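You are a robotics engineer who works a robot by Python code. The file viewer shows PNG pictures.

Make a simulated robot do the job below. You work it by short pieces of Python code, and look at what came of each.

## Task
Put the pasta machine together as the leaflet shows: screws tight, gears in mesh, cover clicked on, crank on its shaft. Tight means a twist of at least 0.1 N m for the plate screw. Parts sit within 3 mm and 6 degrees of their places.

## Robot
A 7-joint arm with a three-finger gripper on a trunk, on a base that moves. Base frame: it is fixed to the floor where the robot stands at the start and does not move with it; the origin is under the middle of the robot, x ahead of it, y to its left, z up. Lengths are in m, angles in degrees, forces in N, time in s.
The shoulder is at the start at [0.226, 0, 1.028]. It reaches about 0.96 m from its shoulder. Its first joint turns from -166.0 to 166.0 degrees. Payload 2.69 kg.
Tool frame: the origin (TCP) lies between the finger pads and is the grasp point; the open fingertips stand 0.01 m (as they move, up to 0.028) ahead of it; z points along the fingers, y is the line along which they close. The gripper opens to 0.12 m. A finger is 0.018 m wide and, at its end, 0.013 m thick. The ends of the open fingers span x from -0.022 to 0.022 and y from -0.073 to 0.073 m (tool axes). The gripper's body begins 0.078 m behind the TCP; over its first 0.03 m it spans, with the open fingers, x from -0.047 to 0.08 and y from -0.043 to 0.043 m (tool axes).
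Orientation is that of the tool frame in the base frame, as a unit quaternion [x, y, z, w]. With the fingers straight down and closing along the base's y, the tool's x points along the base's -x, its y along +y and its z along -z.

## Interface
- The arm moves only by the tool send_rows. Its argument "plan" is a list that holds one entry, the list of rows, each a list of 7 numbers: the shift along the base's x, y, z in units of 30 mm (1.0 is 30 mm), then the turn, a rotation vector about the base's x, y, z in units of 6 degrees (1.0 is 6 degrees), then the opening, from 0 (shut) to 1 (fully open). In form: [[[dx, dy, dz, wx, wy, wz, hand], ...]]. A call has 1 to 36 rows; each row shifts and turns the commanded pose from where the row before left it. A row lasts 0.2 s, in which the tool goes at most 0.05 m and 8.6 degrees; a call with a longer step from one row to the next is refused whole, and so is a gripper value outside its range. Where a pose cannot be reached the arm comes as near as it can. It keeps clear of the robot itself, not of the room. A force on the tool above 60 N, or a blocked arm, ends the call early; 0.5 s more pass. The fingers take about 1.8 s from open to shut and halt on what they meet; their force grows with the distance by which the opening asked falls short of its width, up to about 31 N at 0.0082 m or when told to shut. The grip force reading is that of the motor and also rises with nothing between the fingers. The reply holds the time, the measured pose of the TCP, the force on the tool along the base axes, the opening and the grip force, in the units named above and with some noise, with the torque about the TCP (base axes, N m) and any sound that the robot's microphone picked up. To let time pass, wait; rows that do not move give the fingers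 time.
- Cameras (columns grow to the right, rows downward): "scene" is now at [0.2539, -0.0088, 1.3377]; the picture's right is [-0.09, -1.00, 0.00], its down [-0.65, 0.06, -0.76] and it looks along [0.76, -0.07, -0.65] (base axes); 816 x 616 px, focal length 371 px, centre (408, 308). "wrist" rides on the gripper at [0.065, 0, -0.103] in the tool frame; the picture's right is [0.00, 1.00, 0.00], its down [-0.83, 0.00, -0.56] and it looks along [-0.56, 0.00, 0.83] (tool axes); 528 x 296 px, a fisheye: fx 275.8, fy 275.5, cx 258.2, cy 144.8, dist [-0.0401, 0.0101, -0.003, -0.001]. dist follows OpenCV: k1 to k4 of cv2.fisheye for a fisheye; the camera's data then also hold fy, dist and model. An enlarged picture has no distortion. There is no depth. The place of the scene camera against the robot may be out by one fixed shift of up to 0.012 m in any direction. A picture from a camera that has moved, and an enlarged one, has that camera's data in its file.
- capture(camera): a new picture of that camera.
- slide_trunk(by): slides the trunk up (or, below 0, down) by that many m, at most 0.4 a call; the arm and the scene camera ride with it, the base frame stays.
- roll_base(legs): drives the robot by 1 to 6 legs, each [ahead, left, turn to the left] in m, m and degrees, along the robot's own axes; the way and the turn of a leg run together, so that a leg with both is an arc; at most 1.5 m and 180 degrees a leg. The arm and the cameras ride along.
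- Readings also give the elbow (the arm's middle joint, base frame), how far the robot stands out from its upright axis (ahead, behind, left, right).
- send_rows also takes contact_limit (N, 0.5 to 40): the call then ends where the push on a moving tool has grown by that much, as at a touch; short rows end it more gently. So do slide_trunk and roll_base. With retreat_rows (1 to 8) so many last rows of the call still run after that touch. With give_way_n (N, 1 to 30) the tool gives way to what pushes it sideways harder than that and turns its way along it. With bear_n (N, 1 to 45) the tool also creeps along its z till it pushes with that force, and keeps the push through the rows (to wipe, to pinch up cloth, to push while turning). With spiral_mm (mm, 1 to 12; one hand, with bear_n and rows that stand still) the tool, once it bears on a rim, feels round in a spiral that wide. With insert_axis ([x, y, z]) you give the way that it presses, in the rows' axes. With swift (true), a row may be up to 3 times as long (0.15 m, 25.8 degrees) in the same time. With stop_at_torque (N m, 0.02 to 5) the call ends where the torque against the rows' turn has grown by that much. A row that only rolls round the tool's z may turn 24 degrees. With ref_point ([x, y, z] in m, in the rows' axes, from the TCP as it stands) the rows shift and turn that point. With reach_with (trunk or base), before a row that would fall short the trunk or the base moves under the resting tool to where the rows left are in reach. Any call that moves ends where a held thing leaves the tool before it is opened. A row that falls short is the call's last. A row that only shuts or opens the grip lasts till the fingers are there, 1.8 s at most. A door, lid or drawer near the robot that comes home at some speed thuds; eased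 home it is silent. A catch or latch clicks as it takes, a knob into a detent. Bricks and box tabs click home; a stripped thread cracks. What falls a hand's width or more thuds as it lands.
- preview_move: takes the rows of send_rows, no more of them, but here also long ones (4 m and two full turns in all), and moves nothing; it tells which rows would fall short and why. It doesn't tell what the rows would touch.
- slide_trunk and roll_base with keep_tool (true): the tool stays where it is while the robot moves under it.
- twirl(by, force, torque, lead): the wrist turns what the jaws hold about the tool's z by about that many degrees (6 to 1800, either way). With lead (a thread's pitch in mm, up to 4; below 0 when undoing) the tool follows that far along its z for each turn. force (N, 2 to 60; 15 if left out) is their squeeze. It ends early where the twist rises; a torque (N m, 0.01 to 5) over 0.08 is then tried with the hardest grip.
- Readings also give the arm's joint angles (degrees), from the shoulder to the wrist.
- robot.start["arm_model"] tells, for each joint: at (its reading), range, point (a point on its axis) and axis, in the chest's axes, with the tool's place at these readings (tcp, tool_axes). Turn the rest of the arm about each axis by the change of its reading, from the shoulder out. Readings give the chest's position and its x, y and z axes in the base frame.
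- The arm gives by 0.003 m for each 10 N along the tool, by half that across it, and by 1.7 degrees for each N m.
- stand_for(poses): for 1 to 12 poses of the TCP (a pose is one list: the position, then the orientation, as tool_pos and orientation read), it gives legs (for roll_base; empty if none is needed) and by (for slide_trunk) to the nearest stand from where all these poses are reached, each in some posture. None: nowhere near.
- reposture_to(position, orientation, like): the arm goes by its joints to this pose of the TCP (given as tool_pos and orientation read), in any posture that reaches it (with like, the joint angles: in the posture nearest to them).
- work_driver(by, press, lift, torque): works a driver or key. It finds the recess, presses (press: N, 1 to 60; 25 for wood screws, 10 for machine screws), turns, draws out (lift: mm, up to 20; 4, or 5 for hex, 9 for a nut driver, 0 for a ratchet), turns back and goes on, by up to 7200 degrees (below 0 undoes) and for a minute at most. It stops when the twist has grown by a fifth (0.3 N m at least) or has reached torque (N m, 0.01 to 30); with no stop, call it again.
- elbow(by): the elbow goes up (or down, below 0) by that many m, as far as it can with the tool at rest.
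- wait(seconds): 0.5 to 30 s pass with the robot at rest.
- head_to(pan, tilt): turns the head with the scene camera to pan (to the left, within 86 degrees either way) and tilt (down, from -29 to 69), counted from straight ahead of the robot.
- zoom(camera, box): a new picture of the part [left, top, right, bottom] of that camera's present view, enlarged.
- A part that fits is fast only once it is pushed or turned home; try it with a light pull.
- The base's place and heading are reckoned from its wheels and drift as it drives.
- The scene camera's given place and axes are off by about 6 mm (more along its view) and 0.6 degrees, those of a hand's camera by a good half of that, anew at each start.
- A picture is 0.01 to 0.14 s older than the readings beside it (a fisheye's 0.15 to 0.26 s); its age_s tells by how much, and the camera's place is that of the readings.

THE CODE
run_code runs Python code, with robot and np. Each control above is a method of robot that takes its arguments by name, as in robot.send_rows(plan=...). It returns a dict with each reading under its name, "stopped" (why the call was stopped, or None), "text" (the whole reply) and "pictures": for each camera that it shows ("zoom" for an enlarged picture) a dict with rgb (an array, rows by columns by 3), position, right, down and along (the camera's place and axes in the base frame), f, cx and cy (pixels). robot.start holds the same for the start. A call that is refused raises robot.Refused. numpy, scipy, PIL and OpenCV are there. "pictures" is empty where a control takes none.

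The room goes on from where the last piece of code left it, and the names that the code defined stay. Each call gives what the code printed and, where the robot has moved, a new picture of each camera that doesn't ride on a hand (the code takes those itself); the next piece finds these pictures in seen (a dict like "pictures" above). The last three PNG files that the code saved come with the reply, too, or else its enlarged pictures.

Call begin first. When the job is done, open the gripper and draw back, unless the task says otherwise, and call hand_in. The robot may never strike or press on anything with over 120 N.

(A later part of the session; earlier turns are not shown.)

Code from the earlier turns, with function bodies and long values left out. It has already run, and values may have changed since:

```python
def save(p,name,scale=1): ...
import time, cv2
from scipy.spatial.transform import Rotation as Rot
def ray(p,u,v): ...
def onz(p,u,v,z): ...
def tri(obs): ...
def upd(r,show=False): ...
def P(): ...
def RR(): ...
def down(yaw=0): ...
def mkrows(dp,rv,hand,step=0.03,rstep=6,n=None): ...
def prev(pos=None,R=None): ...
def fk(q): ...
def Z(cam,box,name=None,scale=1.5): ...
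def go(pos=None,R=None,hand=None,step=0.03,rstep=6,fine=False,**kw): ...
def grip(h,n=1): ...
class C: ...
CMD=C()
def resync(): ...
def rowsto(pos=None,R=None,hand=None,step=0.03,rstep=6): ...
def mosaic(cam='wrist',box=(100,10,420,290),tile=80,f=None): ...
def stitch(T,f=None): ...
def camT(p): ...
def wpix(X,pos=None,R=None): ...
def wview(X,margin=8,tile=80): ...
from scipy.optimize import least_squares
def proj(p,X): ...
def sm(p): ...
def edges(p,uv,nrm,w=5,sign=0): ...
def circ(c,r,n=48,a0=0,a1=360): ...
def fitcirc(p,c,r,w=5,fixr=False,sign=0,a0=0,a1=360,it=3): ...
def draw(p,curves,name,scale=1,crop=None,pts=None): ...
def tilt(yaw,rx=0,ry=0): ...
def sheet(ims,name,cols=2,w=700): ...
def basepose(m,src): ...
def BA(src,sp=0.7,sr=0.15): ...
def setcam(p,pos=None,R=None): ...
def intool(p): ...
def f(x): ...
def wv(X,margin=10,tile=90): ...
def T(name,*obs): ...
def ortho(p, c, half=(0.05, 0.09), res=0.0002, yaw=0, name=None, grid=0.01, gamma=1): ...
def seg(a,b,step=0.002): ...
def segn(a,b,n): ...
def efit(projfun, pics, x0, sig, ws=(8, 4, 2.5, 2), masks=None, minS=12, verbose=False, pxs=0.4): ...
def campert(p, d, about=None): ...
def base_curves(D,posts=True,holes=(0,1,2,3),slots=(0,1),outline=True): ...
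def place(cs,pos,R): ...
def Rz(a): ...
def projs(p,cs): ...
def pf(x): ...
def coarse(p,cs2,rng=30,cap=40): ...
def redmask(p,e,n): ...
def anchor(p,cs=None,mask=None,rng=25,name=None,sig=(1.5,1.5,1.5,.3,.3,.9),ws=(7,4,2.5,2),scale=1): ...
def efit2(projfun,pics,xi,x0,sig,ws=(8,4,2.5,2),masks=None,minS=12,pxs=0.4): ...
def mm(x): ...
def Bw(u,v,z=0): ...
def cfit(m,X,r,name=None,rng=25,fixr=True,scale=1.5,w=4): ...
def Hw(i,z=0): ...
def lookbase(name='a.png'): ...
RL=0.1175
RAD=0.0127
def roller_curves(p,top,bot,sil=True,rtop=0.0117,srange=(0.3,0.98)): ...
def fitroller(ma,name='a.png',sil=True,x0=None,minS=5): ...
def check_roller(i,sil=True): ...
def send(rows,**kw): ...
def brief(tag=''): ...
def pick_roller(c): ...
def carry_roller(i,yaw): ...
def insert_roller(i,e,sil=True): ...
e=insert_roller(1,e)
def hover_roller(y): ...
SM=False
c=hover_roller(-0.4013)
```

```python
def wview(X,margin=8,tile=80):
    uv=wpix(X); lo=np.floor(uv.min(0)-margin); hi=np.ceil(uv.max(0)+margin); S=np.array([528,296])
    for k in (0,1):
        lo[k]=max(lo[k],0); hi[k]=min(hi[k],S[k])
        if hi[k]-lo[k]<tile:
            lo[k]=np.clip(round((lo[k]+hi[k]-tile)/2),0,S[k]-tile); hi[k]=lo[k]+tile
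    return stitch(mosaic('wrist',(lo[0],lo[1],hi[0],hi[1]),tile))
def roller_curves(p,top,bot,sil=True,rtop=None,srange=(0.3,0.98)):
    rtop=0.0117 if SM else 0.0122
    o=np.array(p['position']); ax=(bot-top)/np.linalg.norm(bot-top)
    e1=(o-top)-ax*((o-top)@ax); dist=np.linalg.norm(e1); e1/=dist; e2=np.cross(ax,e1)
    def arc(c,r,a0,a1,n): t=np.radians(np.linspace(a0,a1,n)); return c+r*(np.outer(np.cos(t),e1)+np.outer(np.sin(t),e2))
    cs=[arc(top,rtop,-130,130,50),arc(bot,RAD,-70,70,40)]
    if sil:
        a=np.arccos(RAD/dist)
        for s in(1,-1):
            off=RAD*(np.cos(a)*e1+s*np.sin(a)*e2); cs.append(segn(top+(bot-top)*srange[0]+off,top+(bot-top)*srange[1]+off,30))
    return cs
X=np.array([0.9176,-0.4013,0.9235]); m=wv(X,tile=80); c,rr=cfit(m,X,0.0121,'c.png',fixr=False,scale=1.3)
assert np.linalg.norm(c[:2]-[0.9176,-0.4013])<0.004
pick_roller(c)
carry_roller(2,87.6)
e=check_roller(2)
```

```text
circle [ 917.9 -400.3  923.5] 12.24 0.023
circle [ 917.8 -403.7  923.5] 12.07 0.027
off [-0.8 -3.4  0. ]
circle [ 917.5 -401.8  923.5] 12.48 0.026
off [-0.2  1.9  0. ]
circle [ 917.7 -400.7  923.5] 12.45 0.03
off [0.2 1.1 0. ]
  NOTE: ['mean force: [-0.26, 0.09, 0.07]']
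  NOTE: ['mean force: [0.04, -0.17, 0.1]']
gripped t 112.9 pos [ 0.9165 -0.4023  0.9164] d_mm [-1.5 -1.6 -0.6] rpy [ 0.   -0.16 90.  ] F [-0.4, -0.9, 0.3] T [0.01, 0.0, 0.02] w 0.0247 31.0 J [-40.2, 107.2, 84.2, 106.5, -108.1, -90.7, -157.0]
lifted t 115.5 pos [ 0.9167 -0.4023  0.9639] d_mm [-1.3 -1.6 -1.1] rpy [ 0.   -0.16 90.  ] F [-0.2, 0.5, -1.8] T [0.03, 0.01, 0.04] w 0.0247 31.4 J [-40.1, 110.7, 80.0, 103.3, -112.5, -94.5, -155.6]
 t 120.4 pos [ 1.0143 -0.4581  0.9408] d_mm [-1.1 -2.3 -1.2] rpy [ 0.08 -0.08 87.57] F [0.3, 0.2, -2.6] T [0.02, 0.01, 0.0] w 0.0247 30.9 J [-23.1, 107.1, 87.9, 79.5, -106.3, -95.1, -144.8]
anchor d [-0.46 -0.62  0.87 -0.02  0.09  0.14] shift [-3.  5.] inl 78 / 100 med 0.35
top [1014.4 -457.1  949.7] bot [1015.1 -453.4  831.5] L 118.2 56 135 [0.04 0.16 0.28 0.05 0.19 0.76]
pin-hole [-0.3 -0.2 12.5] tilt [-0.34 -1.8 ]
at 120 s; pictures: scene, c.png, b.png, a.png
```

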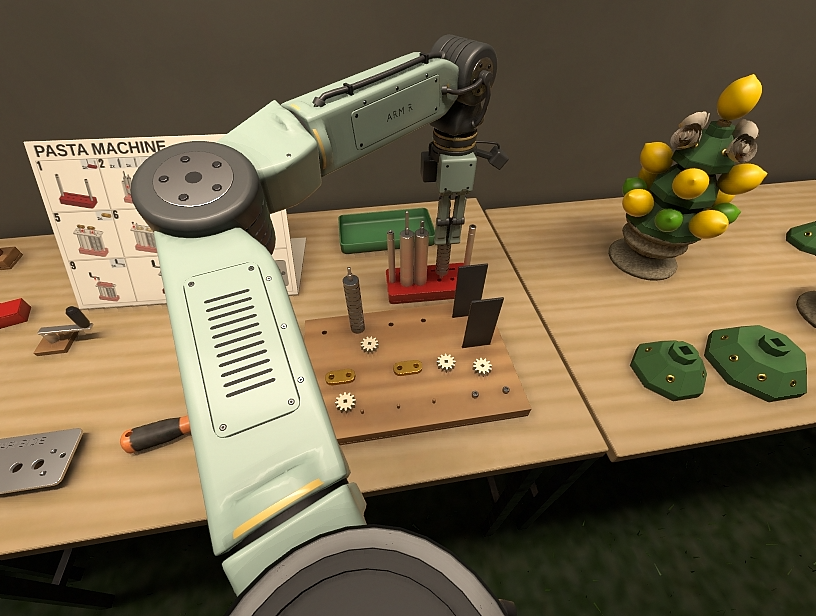

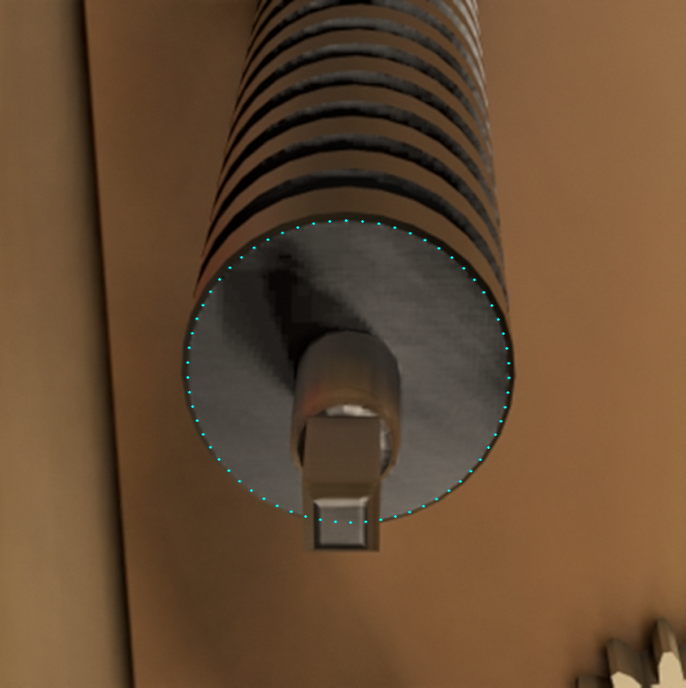

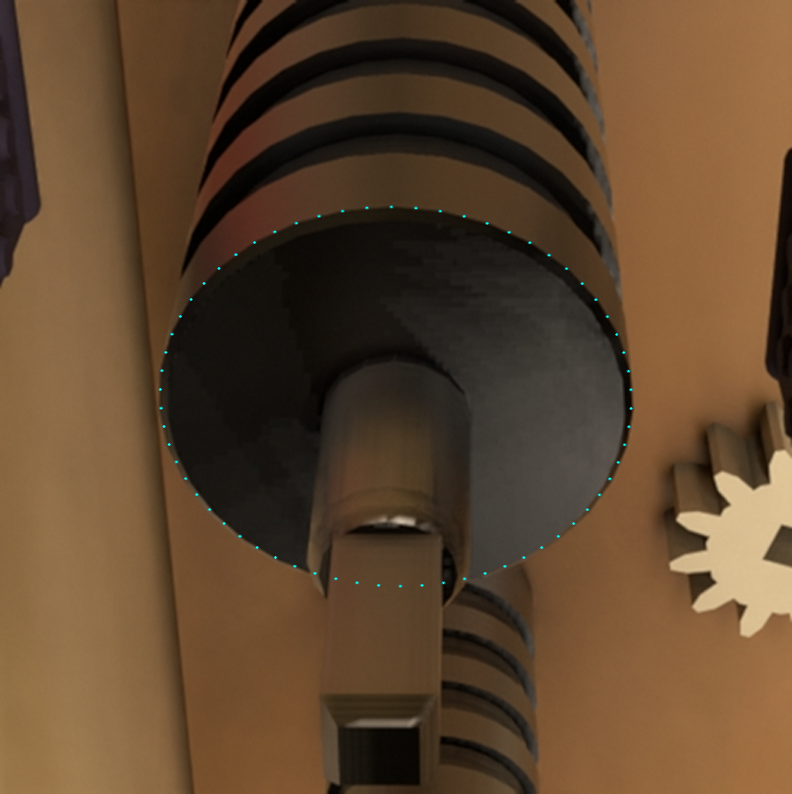

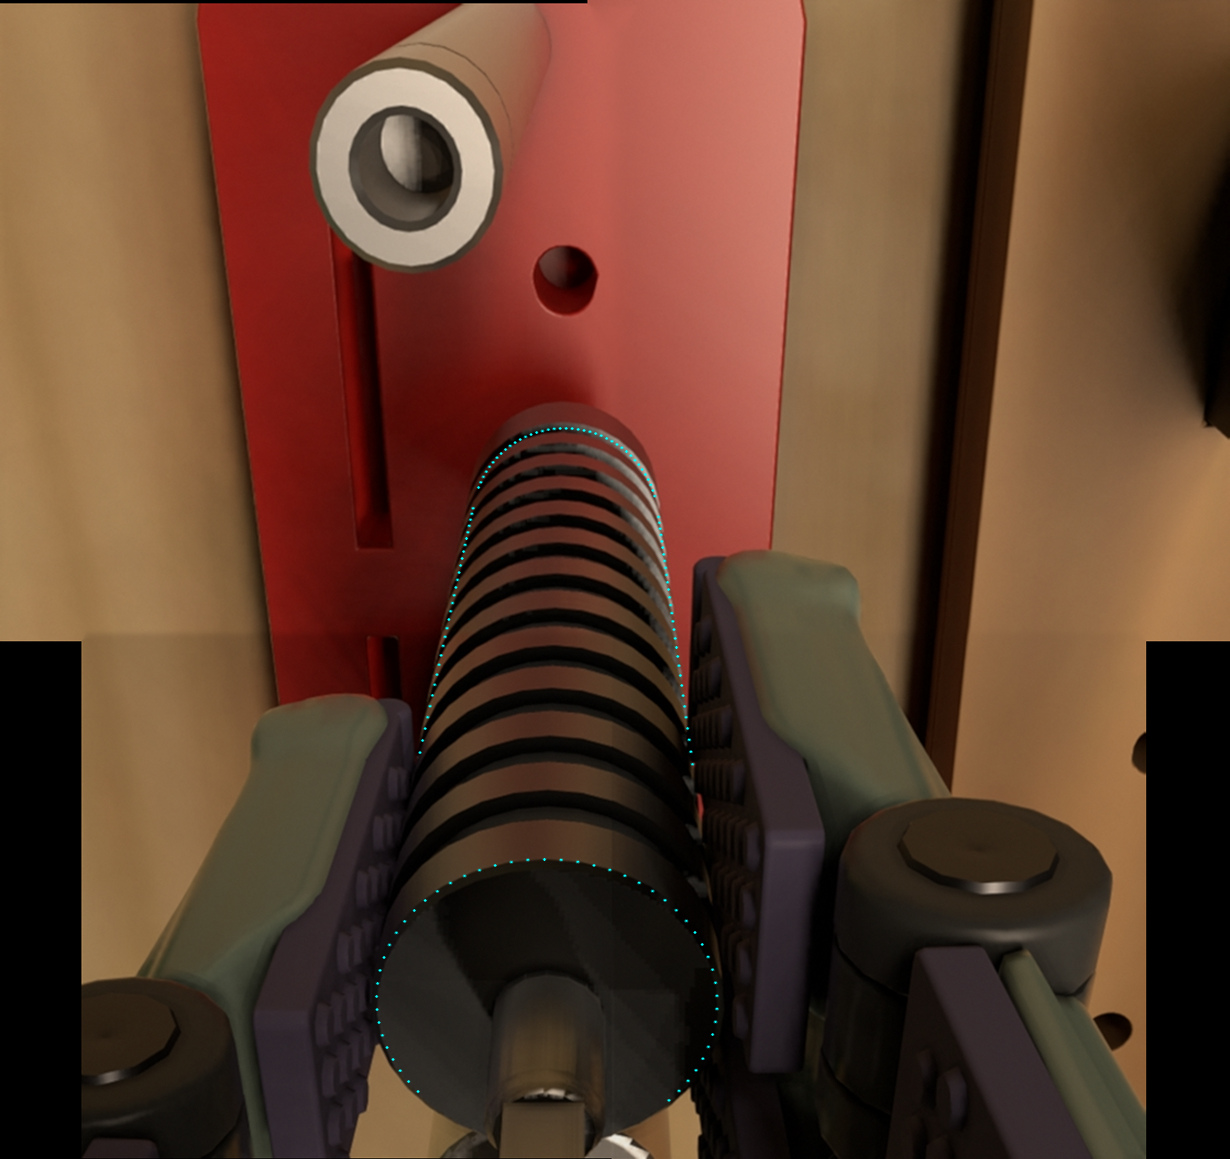

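```python
def redpic(p):
    q={k:v for k,v in p.items() if k!='_g'}; a=np.asarray(p['rgb']).astype(float)
    a=cv2.GaussianBlur(a,(0,0),0.7); rr=np.clip((a[...,0]-a[...,1])*2.0,0,255); q['rgb']=np.repeat(rr[...,None],3,2).astype('uint8'); return q
def fitroller(ma,name='a.png',sil=True,x0=None,minS=5):
    tp=CMD.p+ma['d'][:3]/1000; mr=redpic(ma)
    if x0 is None: x0=np.r_[tp*1000+[0,0,6.5],tp[:2]*1000,RL*1000]
    def mk(x): top=x[:3]/1000; return top,np.r_[x[3:5]/1000,top[2]-x[5]/1000]
    def pf(x):
        c=projs(ma,roller_curves(ma,*mk(x),sil,srange=(0.45,0.98))); return [c[:1],c[1:]]
    x,info=efit2(pf,[ma,mr],x0,x0,[2,2,1,3,3,0.7],ws=(12,8,4,2.5),minS=minS)
    top,bot=mk(x); print('top',mm(top),'bot',mm(bot),'L',x[5].round(1),info['inl'],info['n'],info['sd'].round(2))
    draw(ma,roller_curves(ma,top,bot,sil),name,1.0)
    return top,bot
e=check_roller(2)
Zs=Z('scene',[412,248,472,303],'b.png',1.2)
```

```text
anchor d [-0.48 -0.65  0.88 -0.01  0.08  0.14] shift [-2.  6.] inl 79 / 102 med 0.36
top [1014.4 -457.3  949.9] bot [1014.9 -454.4  832.5] L 117.4 83 138 [0.04 0.14 0.25 0.04 0.16 0.58]
pin-hole [-0.5 -1.3 13.6] tilt [-0.27 -1.39]
at 120 s; pictures: a.png, b.png
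```

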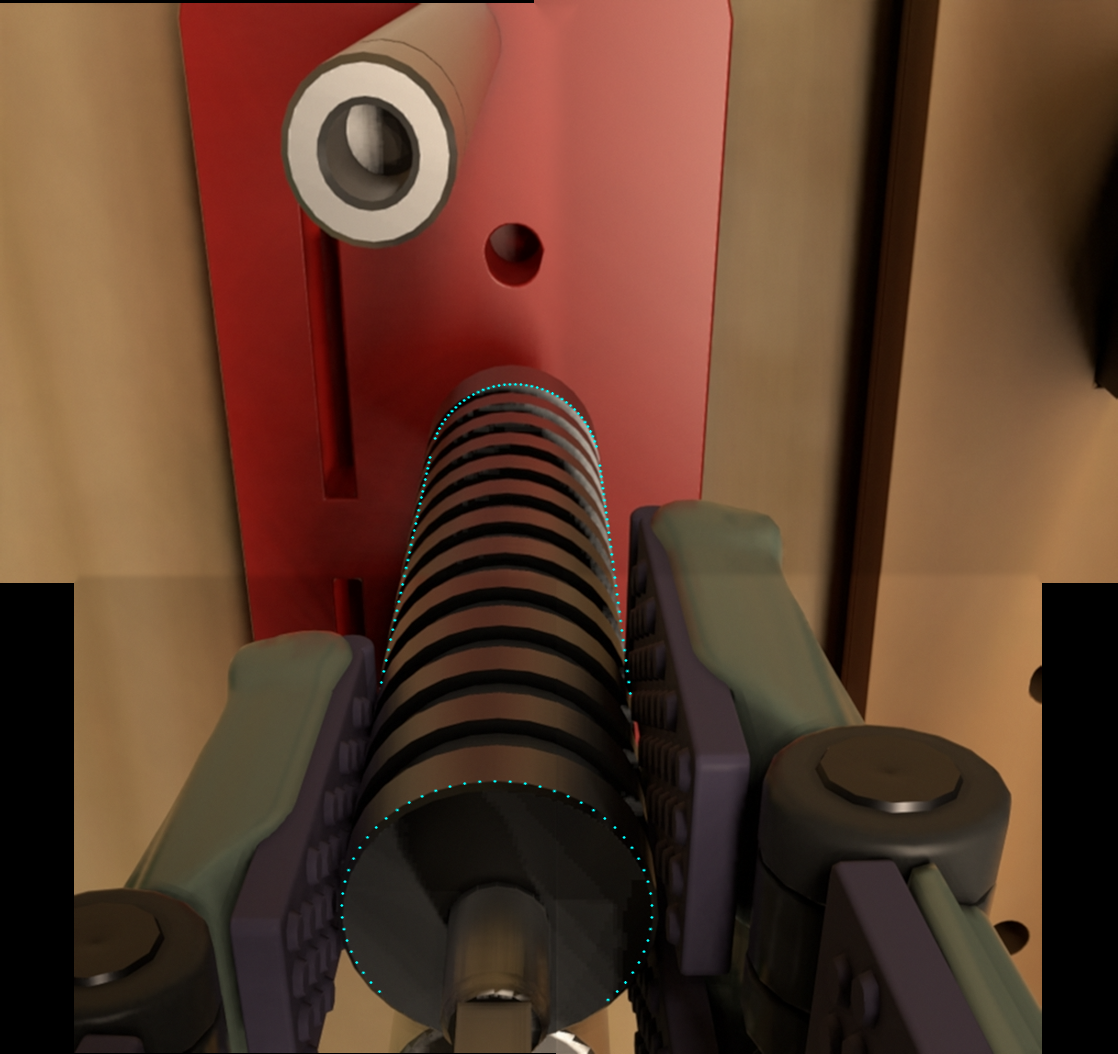

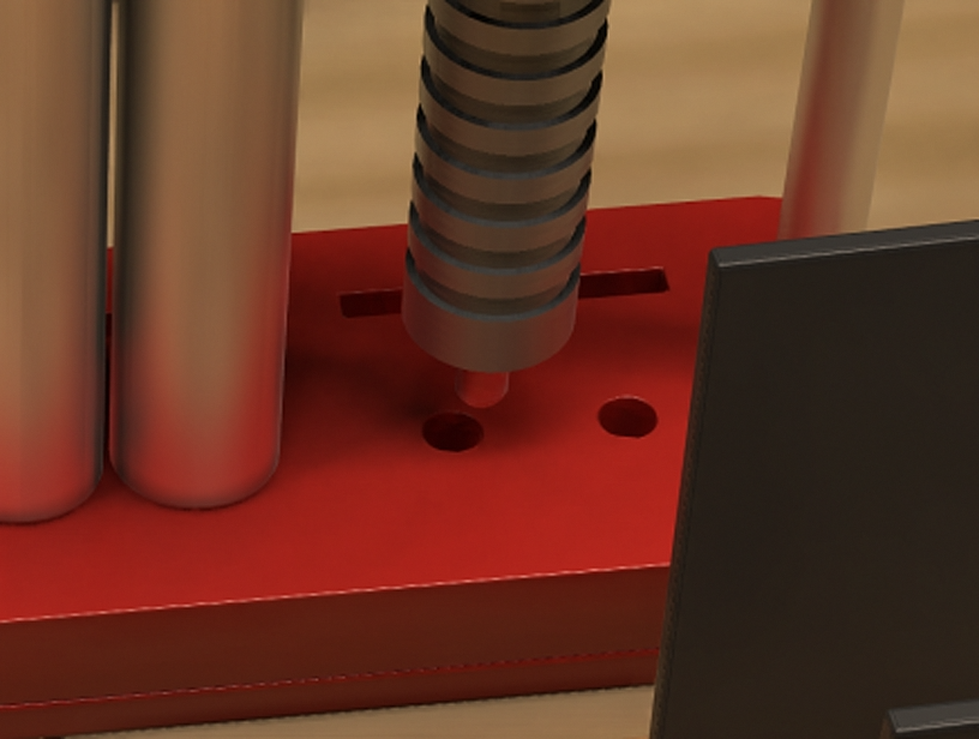

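```python
def fitroller(ma,name='a.png',sil=True,x0=None,minS=5):
    tp=CMD.p+ma['d'][:3]/1000; mr=redpic(ma); tx=CMD.R.apply([1,0,0])
    if x0 is None: x0=np.r_[tp*1000+[0,0,6.5],tp[:2]*1000+tx[:2]*1.2,RL*1000]
    def mk(x): top=x[:3]/1000; return top,np.r_[x[3:5]/1000,top[2]-x[5]/1000]
    def pf(x):
        c=projs(ma,roller_curves(ma,*mk(x),sil,srange=(0.45,0.98))); return [c[:1],c[1:]]
    x,info=efit2(pf,[ma,mr],x0,x0,[2,2,1,3,3,0.7],ws=(7,5,4,2.5),minS=minS)
    top,bot=mk(x); print('top',mm(top),'bot',mm(bot),'L',x[5].round(1),info['inl'],info['n'],info['sd'].round(2))
    draw(ma,roller_curves(ma,top,bot,sil),name,1.0)
    return top,bot
e=check_roller(2)
```

```text
anchor d [-0.46 -0.53  0.92 -0.06  0.09  0.17] shift [-2.  6.] inl 77 / 98 med 0.39
top [1014.4 -456.5  949.8] bot [1015.1 -456.9  831.5] L 118.3 112 135 [0.03 0.11 0.2  0.03 0.12 0.52]
pin-hole [-0.2 -4.1 12.6] tilt [-0.37  0.19]
at 120 s; pictures: a.png
```

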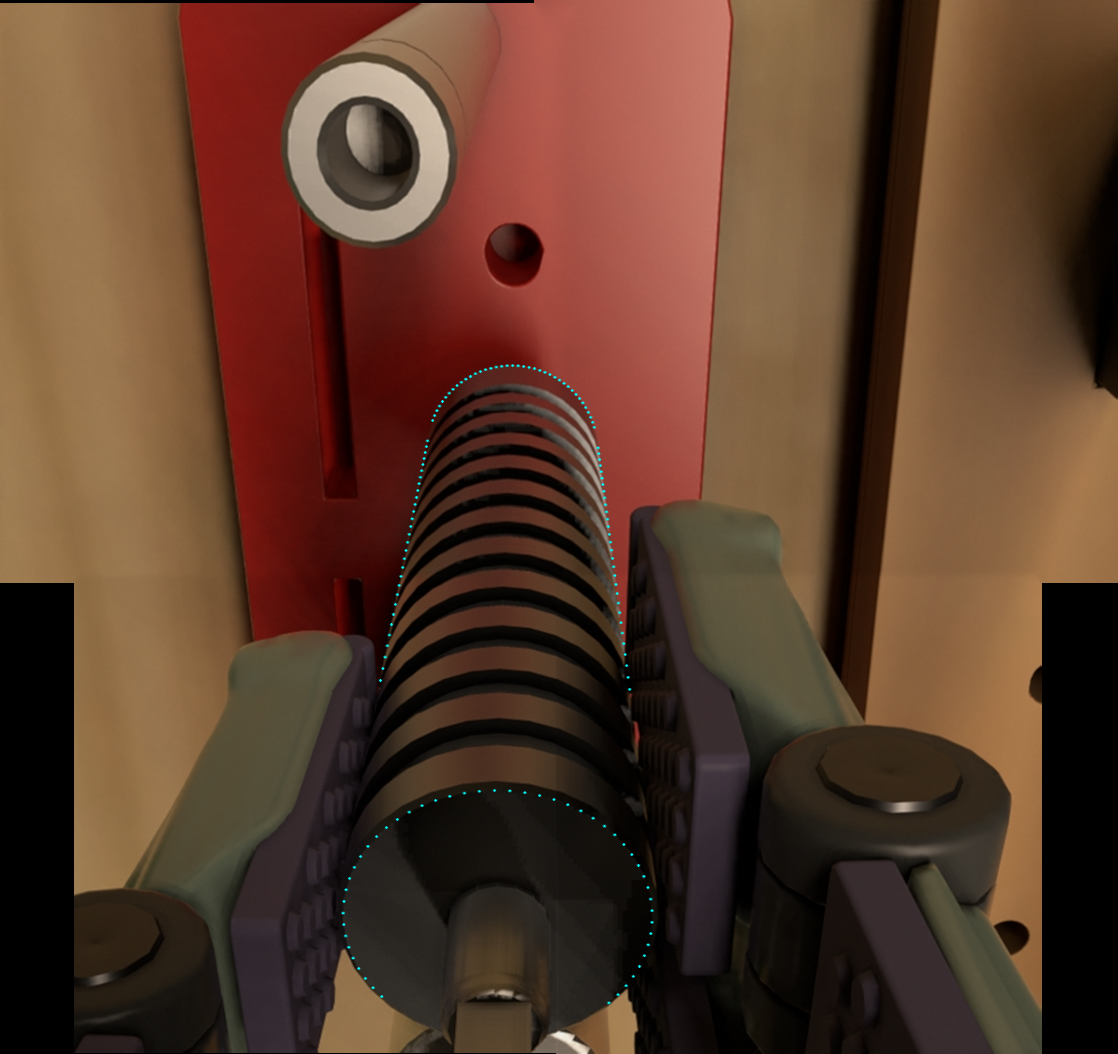

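```python
e=insert_roller(2,e)
Zs=Z('scene',[412,248,472,303],'b.png',1.2)
```

```text
anchor d [ 0.48 -0.21  0.36 -0.06  0.07  0.16] shift [3. 4.] inl 86 / 105 med 0.4
top [1015.5 -452.6  942.7] bot [1016.3 -453.   824.5] L 118.2 111 141 [0.03 0.12 0.21 0.03 0.13 0.54]
pin-hole [ 1.  -0.3  5.6] tilt [-0.39  0.2 ]
anchor d [ 0.62 -0.79 -0.02 -0.04  0.03  0.11] shift [5. 6.] inl 81 / 105 med 0.36
top [1014.7 -452.9  941.3] bot [1015.6 -453.3  823.2] L 118.1 113 139 [0.03 0.11 0.21 0.04 0.13 0.54]
pin-hole [ 0.2 -0.6  4.3] tilt [-0.44  0.2 ]
STOPPED: stopped in row 11: the force on the tool changed by as much as was ask
down t 125.0 pos [ 1.0137 -0.454   0.9183] d_mm [-0.7 -2.7  0. ] rpy [-0.16 -0.17 87.57] F [0.3, 0.5, 0.5] T [0.03, -0.01, 0.04] w 0.0247 30.6 J [-24.0, 105.0, 88.5, 81.4, -104.4, -93.6, -145.4]
anchor d [ 0.07 -1.39  0.34  0.08 -0.03  0.17] shift [3. 8.] inl 78 / 98 med 0.59
top [1013.8 -452.8  925.5] bot [1015.  -453.5  807.7] L 117.8 104 139 [0.03 0.12 0.22 0.04 0.13 0.55]
pin-hole [ -0.3  -0.8 -11.2] tilt [-0.58  0.31]
at 125 s; pictures: scene, a.png, b.png
```

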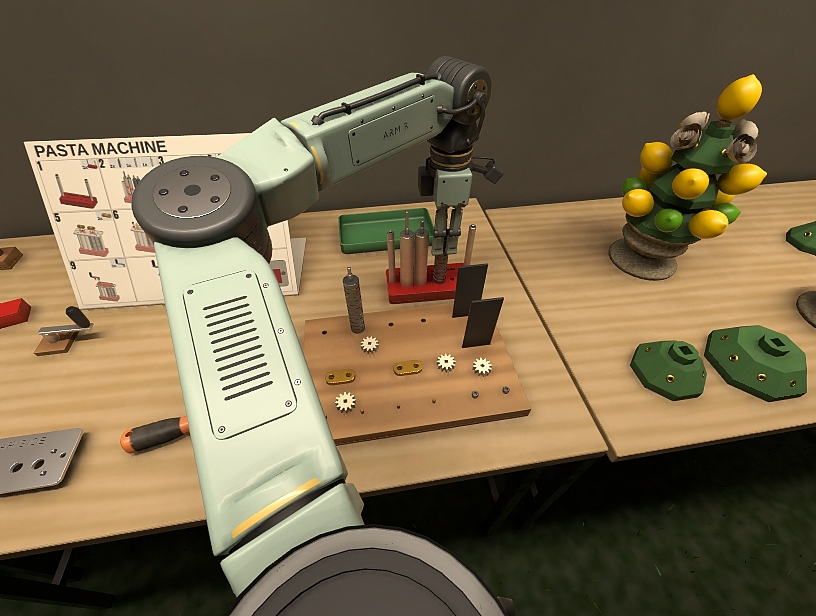

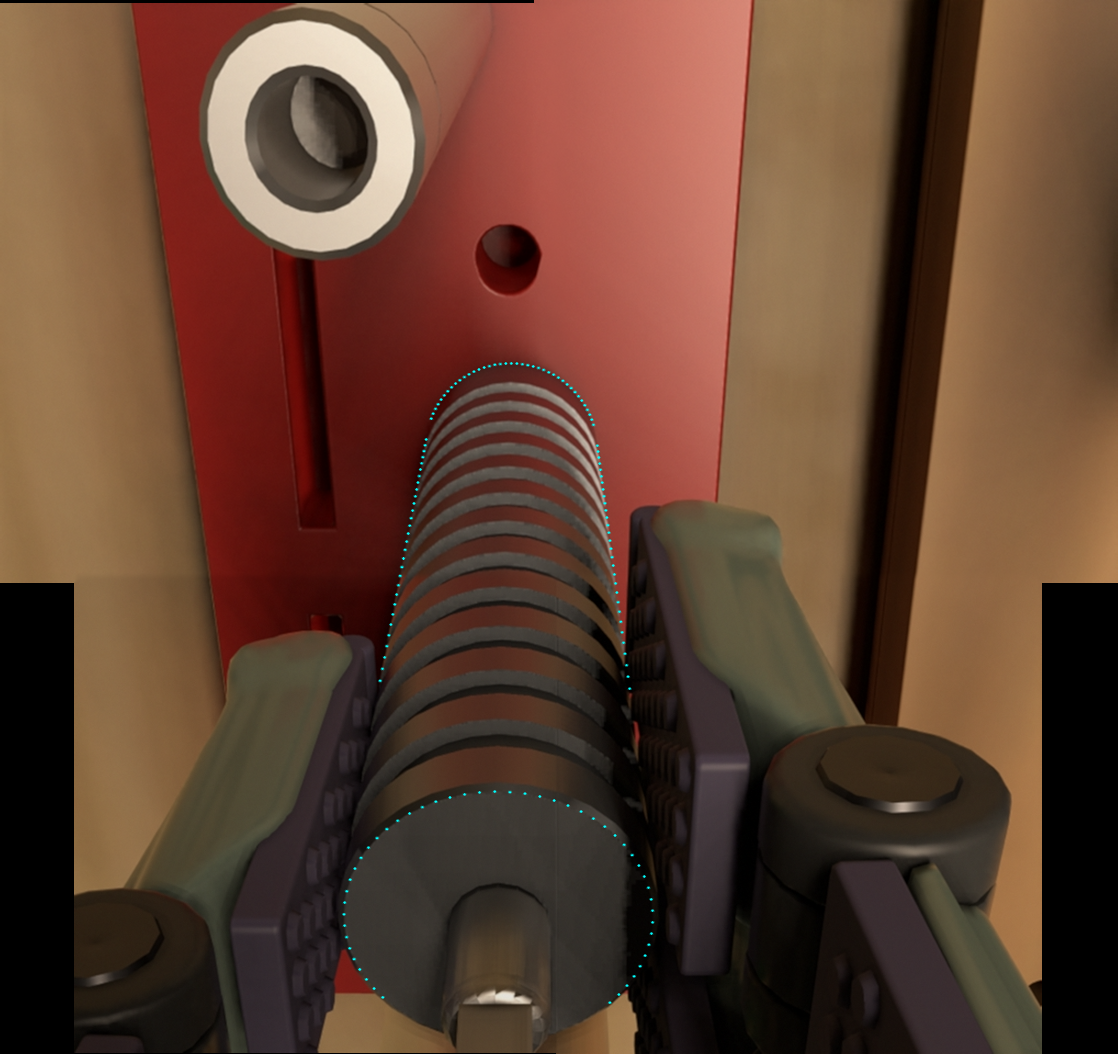

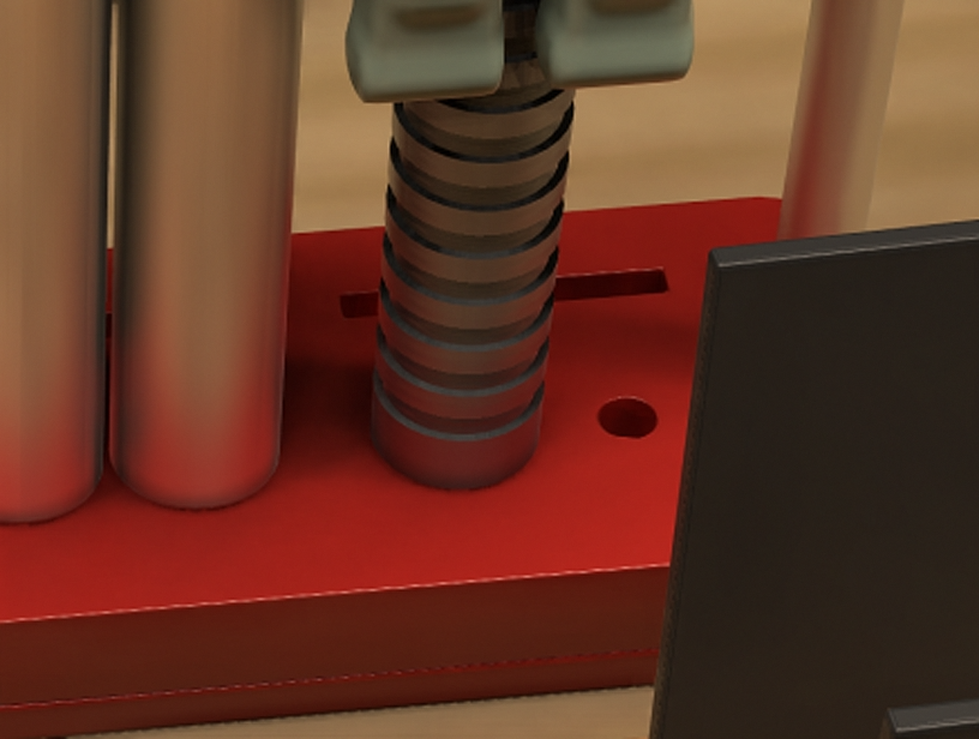

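```python
grip(0.34); go(CMD.p+[0,0,0.10],step=0.015)
c=hover_roller(-0.2813)
assert np.linalg.norm(c[:2]-[0.9176,-0.2813])<0.004
pick_roller(c)
h=Hw(3)
go([0.967,CMD.p[1],0.965],step=0.015); go([0.972,h[1]-0.004,0.965],down(92),step=0.015); go([h[0],h[1]-0.004,0.965],down(102.6),step=0.012); go([h[0],h[1]-0.003,0.942],step=0.008,contact_limit=4); brief()
e=check_roller(3)
Zs=Z('scene',[420,248,480,303],'b.png',1.2)
```

```text
NOTE: ['mean force: [0.52, -0.09, 0.33]']
 t 130.2 pos [ 0.9177 -0.2835  0.9831] d_mm [ 0.1 -2.2 -1.9] rpy [ 0.16  0.   89.51] F [0.4, -0.3, -0.8] T [0.02, -0.02, -0.02] w 0.0499 0.1 J [-55.4, 108.0, 74.7, 105.1, -111.7, -99.3, -143.2]
circle [ 917.7 -279.6  923.5] 12.39 0.045
circle [ 918.2 -280.5  923.5] 12.13 0.02
off [-0.2 -0.8  0. ]
circle [ 917.8 -281.   923.5] 12.13 0.032
off [-0.3 -0.5  0. ]
  NOTE: ['mean force: [0.06, -0.18, 0.04]']
  NOTE: ['mean force: [0.04, -0.02, -0.08]']
gripped t 136.2 pos [ 0.9184 -0.2839  0.9164] d_mm [-0.1 -3.4 -0.6] rpy [ 0.  0. 90.] F [-0.3, -0.1, 0.4] T [-0.03, 0.01, -0.01] w 0.0252 31.0 J [-55.9, 103.5, 80.6, 109.5, -105.9, -94.1, -144.9]
lifted t 138.8 pos [ 0.9189 -0.2835  0.9649] d_mm [ 0.4 -3.  -0.1] rpy [ 0.08  0.08 89.84] F [-0.2, -1.0, -1.5] T [-0.03, -0.01, -0.01] w 0.0252 31.0 J [-55.6, 106.6, 76.5, 106.6, -109.9, -97.6, -143.9]
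 t 145.8 pos [ 1.0138 -0.4844  0.942 ] d_mm [-0.5 -1.8  0. ] rpy [ -0.05   0.25 102.34] F [-0.8, 0.3, -2.0] T [-0.01, 0.0, 0.01] w 0.0252 31.3 J [-19.4, 106.9, 88.1, 77.0, -106.1, -95.4, -160.7]
anchor d [ 0.83 -1.04 -0.12 -0.09 -0.01 -0.09] shift [ 4. 11.] inl 58 / 61 med 0.12
top [1015.1 -484.1  949.6] bot [1015.1 -485.6  832.3] L 117.3 49 97 [0.04 0.13 0.23 0.07 0.19 0.66]
pin-hole [ 0.8 -6.1 13.5] tilt [-0.02  0.73]
at 146 s; pictures: scene, c.png, a.png, b.png
```

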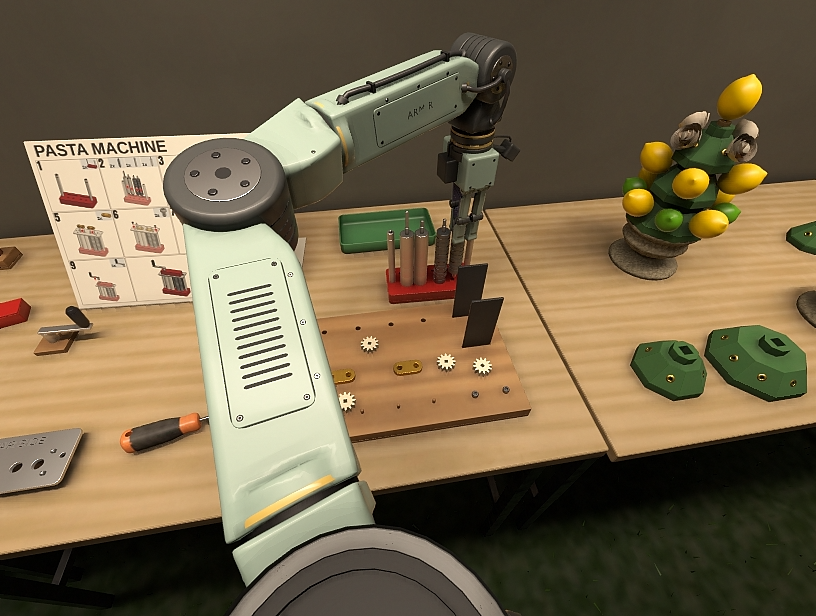

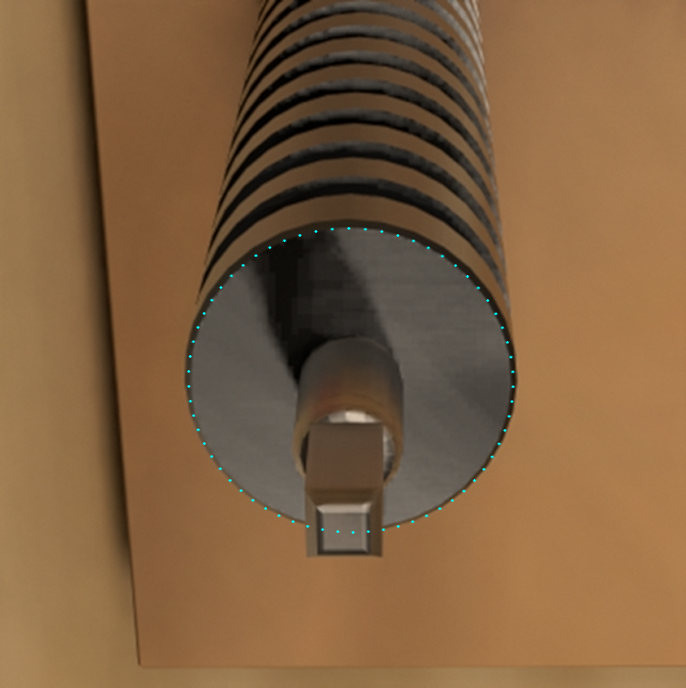

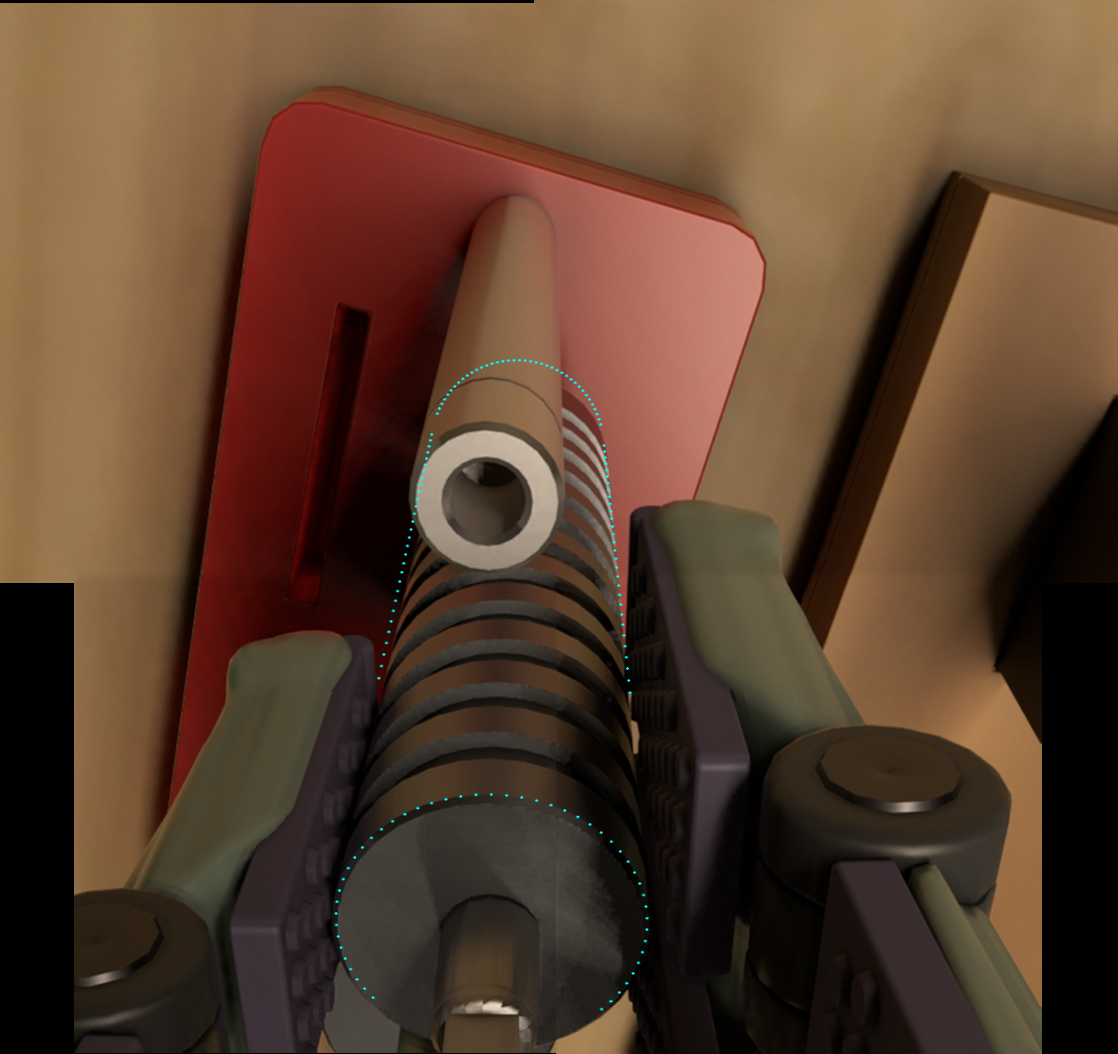

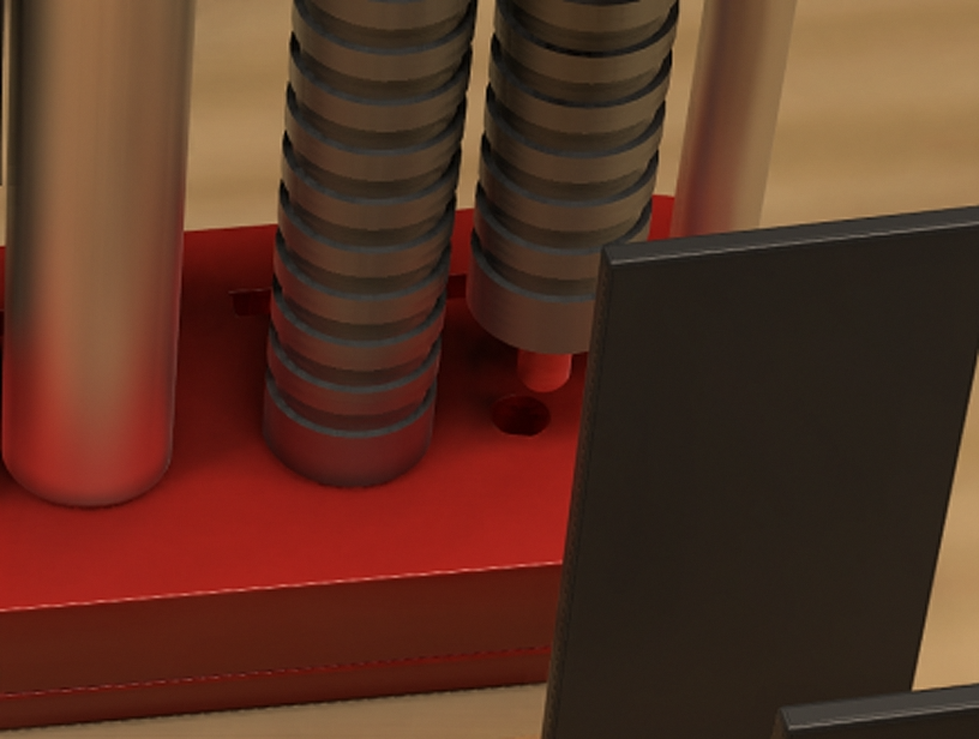

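```python
m=lookbase(); ma=anchor(m,mask=redmask); mr=redpic(ma)
tp=CMD.p+ma['d'][:3]/1000; tx=CMD.R.apply([1,0,0])
x0=np.r_[tp*1000+[0,0,7.5],tp[:2]*1000-tx[:2]*0.5,118.2]
def mk(x): top=x[:3]/1000; return top,np.r_[x[3:5]/1000,top[2]-x[5]/1000]
def vis(x):
    cs=roller_curves(ma,*mk(x),True,srange=(0.3,0.98)); return [cs[0],cs[1][KA],cs[2][K2],cs[3][K3]]
c=projs(ma,roller_curves(ma,*mk(x0),True,srange=(0.3,0.98)))
KA=c[1][:,0]>568; K2=(c[2][:,0]>560)|(c[2][:,1]>545); K3=(c[3][:,0]>560)|(c[3][:,1]>545)
def pf(x): c=projs(ma,vis(x)); return [c[:1],c[1:]]
x,info=efit2(pf,[ma,mr],x0,x0,[2,2,1,3,3,0.3],ws=(6,4,3,2.5),minS=5)
top,bot=mk(x); pin=bot+(bot-top)/RL*0.014; print(mm(top),mm(bot),info['inl'],info['n'],mm(pin-Hw(3)))
draw(ma,vis(x),'a.png',1.6,crop=(300,300,750,900))
def toolpose(ma):
    d=ma['d']; return ma['cmd'][0]+d[:3]/1000, Rot.from_rotvec(d[3:],degrees=True)*ma['cmd'][1]
tp,tR=toolpose(ma); PIN=tR.inv().apply(pin-tp); print(mm(PIN))
```

```text
anchor d [ 0.82 -1.02 -0.26 -0.09 -0.02 -0.08] shift [ 4. 11.] inl 57 / 60 med 0.12
[1015.  -484.   949.8] [1013.4 -480.9  831.6] 56 90 [-1.1 -0.9 12.7]
[ -3.6   1.2 124.2]
at 146 s; pictures: a.png
```

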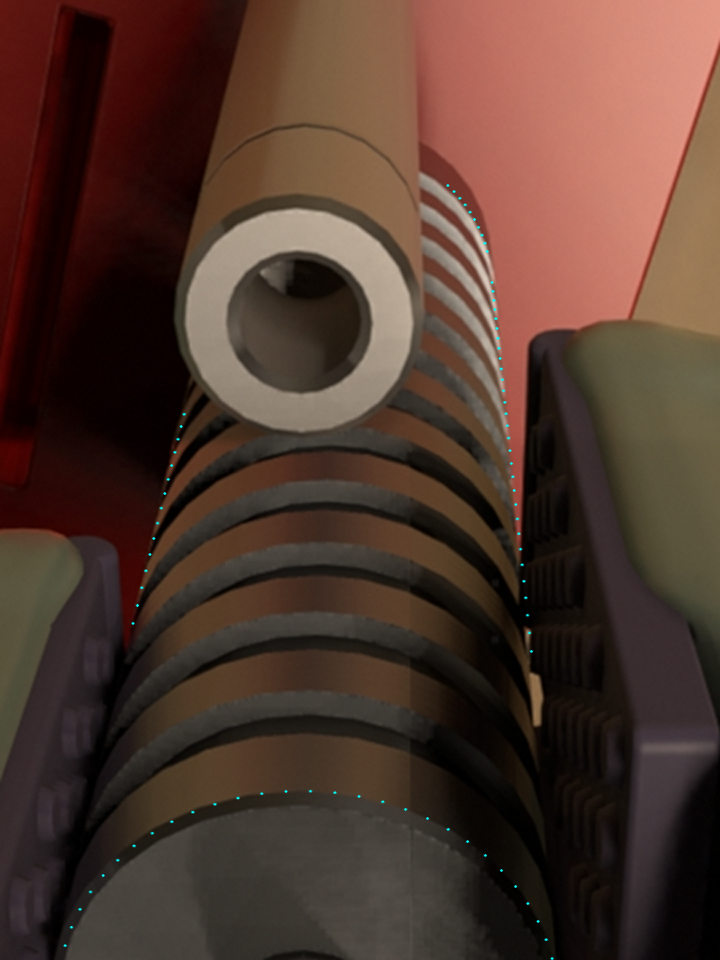

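```python
pts=np.array([[421,143],[445,158],[466,180],[481,207]])/1.6+[300,300]
Xs=np.array([onz(ma,*q,0.8316) for q in pts])
so=least_squares(lambda c:np.r_[(np.linalg.norm(Xs[:,:2]*1000-c,axis=1)-12.8)/0.1,(c-[1013.8,-483])/2],[1013.8,-483]); print(so.x)
x0[3:5]=so.x
x,info=efit2(pf,[ma,mr],x0,x0,[2,2,1,3,3,0.3],ws=(3,2.5,2),minS=5)
top,bot=mk(x); pin=bot+(bot-top)/RL*0.014; print(mm(top),mm(bot),info['inl'],info['n'],mm(pin-Hw(3)))
draw(ma,vis(x),'a.png',1.6,crop=(300,300,750,900))
PIN=tR.inv().apply(pin-tp); print(mm(PIN))
```

```text
[1013.7975 -482.9218]
[1015.  -483.8  949.3] [1013.9 -482.9  831. ] 50 93 [-0.5 -3.2 12.1]
[ -1.3   1.1 124.8]
at 146 s; pictures: a.png
```

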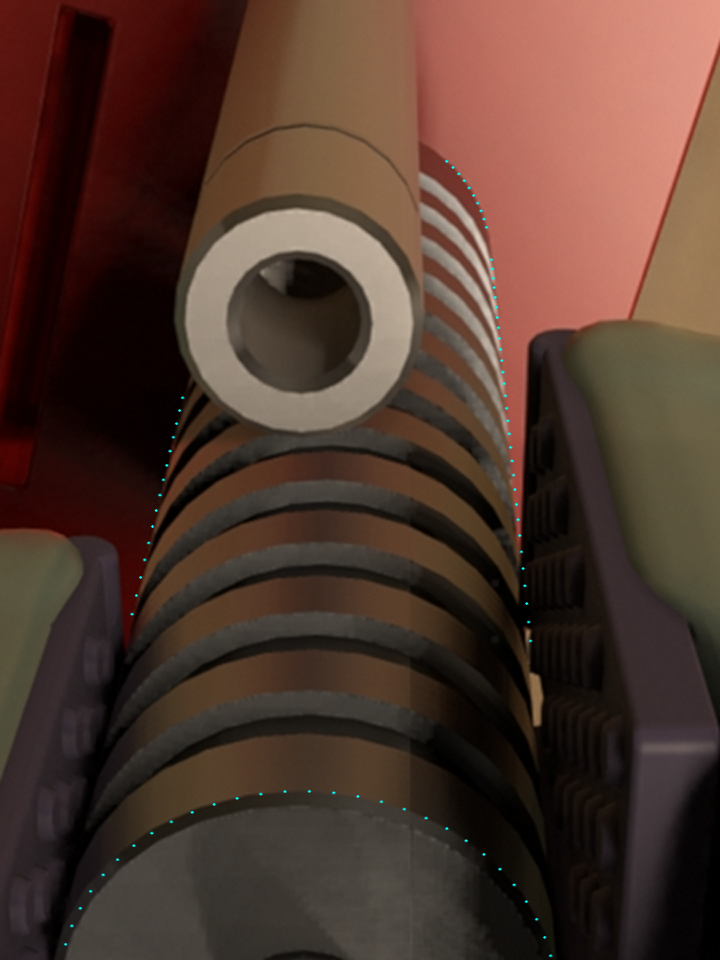

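```python
def check4():
    m=setcam(stitch(mosaic('wrist',(170,0,350,90),90))); ma=anchor(m,mask=redmask); tp,tR=toolpose(ma); e=tp+tR.apply(PIN)-Hw(3); print('pin-hole',mm(e)); return e
e=np.array([-0.0005,-0.0032,0.0121])
go(CMD.p+[-e[0],-e[1]*0.9,-0.006],step=0.003,contact_limit=3); e=check4()
if np.linalg.norm(e[:2])>0.0006:
    go(CMD.p+[-e[0],-e[1],-0.001]); e=check4()
Zs=Z('scene',[420,248,480,303],'b.png',1.2)
```

```text
anchor d [ 1.   -1.84  0.13 -0.12 -0.11 -0.04] shift [ 7. 14.] inl 38 / 44 med 0.19
pin-hole [ 0.4 -1.2  6.5]
anchor d [ 1.   -2.39 -0.72 -0.2  -0.06 -0.09] shift [ 4. 23.] inl 43 / 49 med 0.13
pin-hole [-0.1 -0.7  4.6]
at 147 s; pictures: scene, b.png
```

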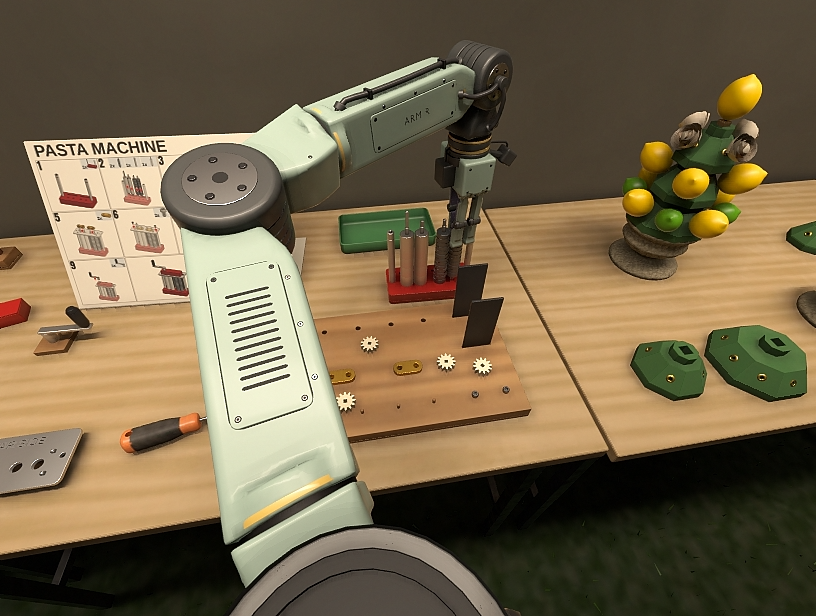

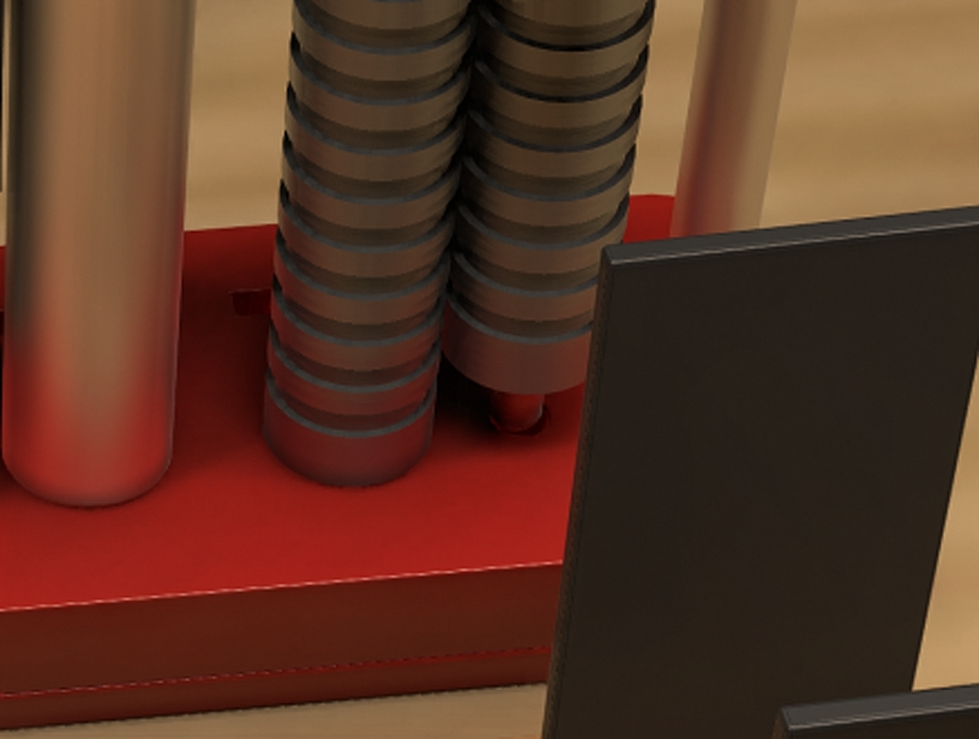

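```python
go(CMD.p+[0,-0.0004,-0.001]); go([CMD.p[0],CMD.p[1],0.910],step=0.002,contact_limit=6); brief('down'); e=check4()
Zs=Z('scene',[420,248,480,303],'b.png',1.2)
```

```text
STOPPED: stopped in row 11: the force on the tool changed by as much as was ask
down t 150.6 pos [ 1.0154 -0.4801  0.9193] d_mm [ 1.  -1.1  0. ] rpy [ -0.05   0.25 102.34] F [-0.3, -0.4, 1.1] T [-0.03, -0.05, 0.01] w 0.0252 30.7 J [-20.3, 105.5, 89.6, 78.9, -105.1, -93.1, -161.2]
anchor d [ 0.95 -1.68 -0.95 -0.12 -0.06 -0.06] shift [ 5. 16.] inl 36 / 44 med 0.07
pin-hole [ -0.2  -0.2 -11.3]
at 151 s; pictures: scene, b.png
```

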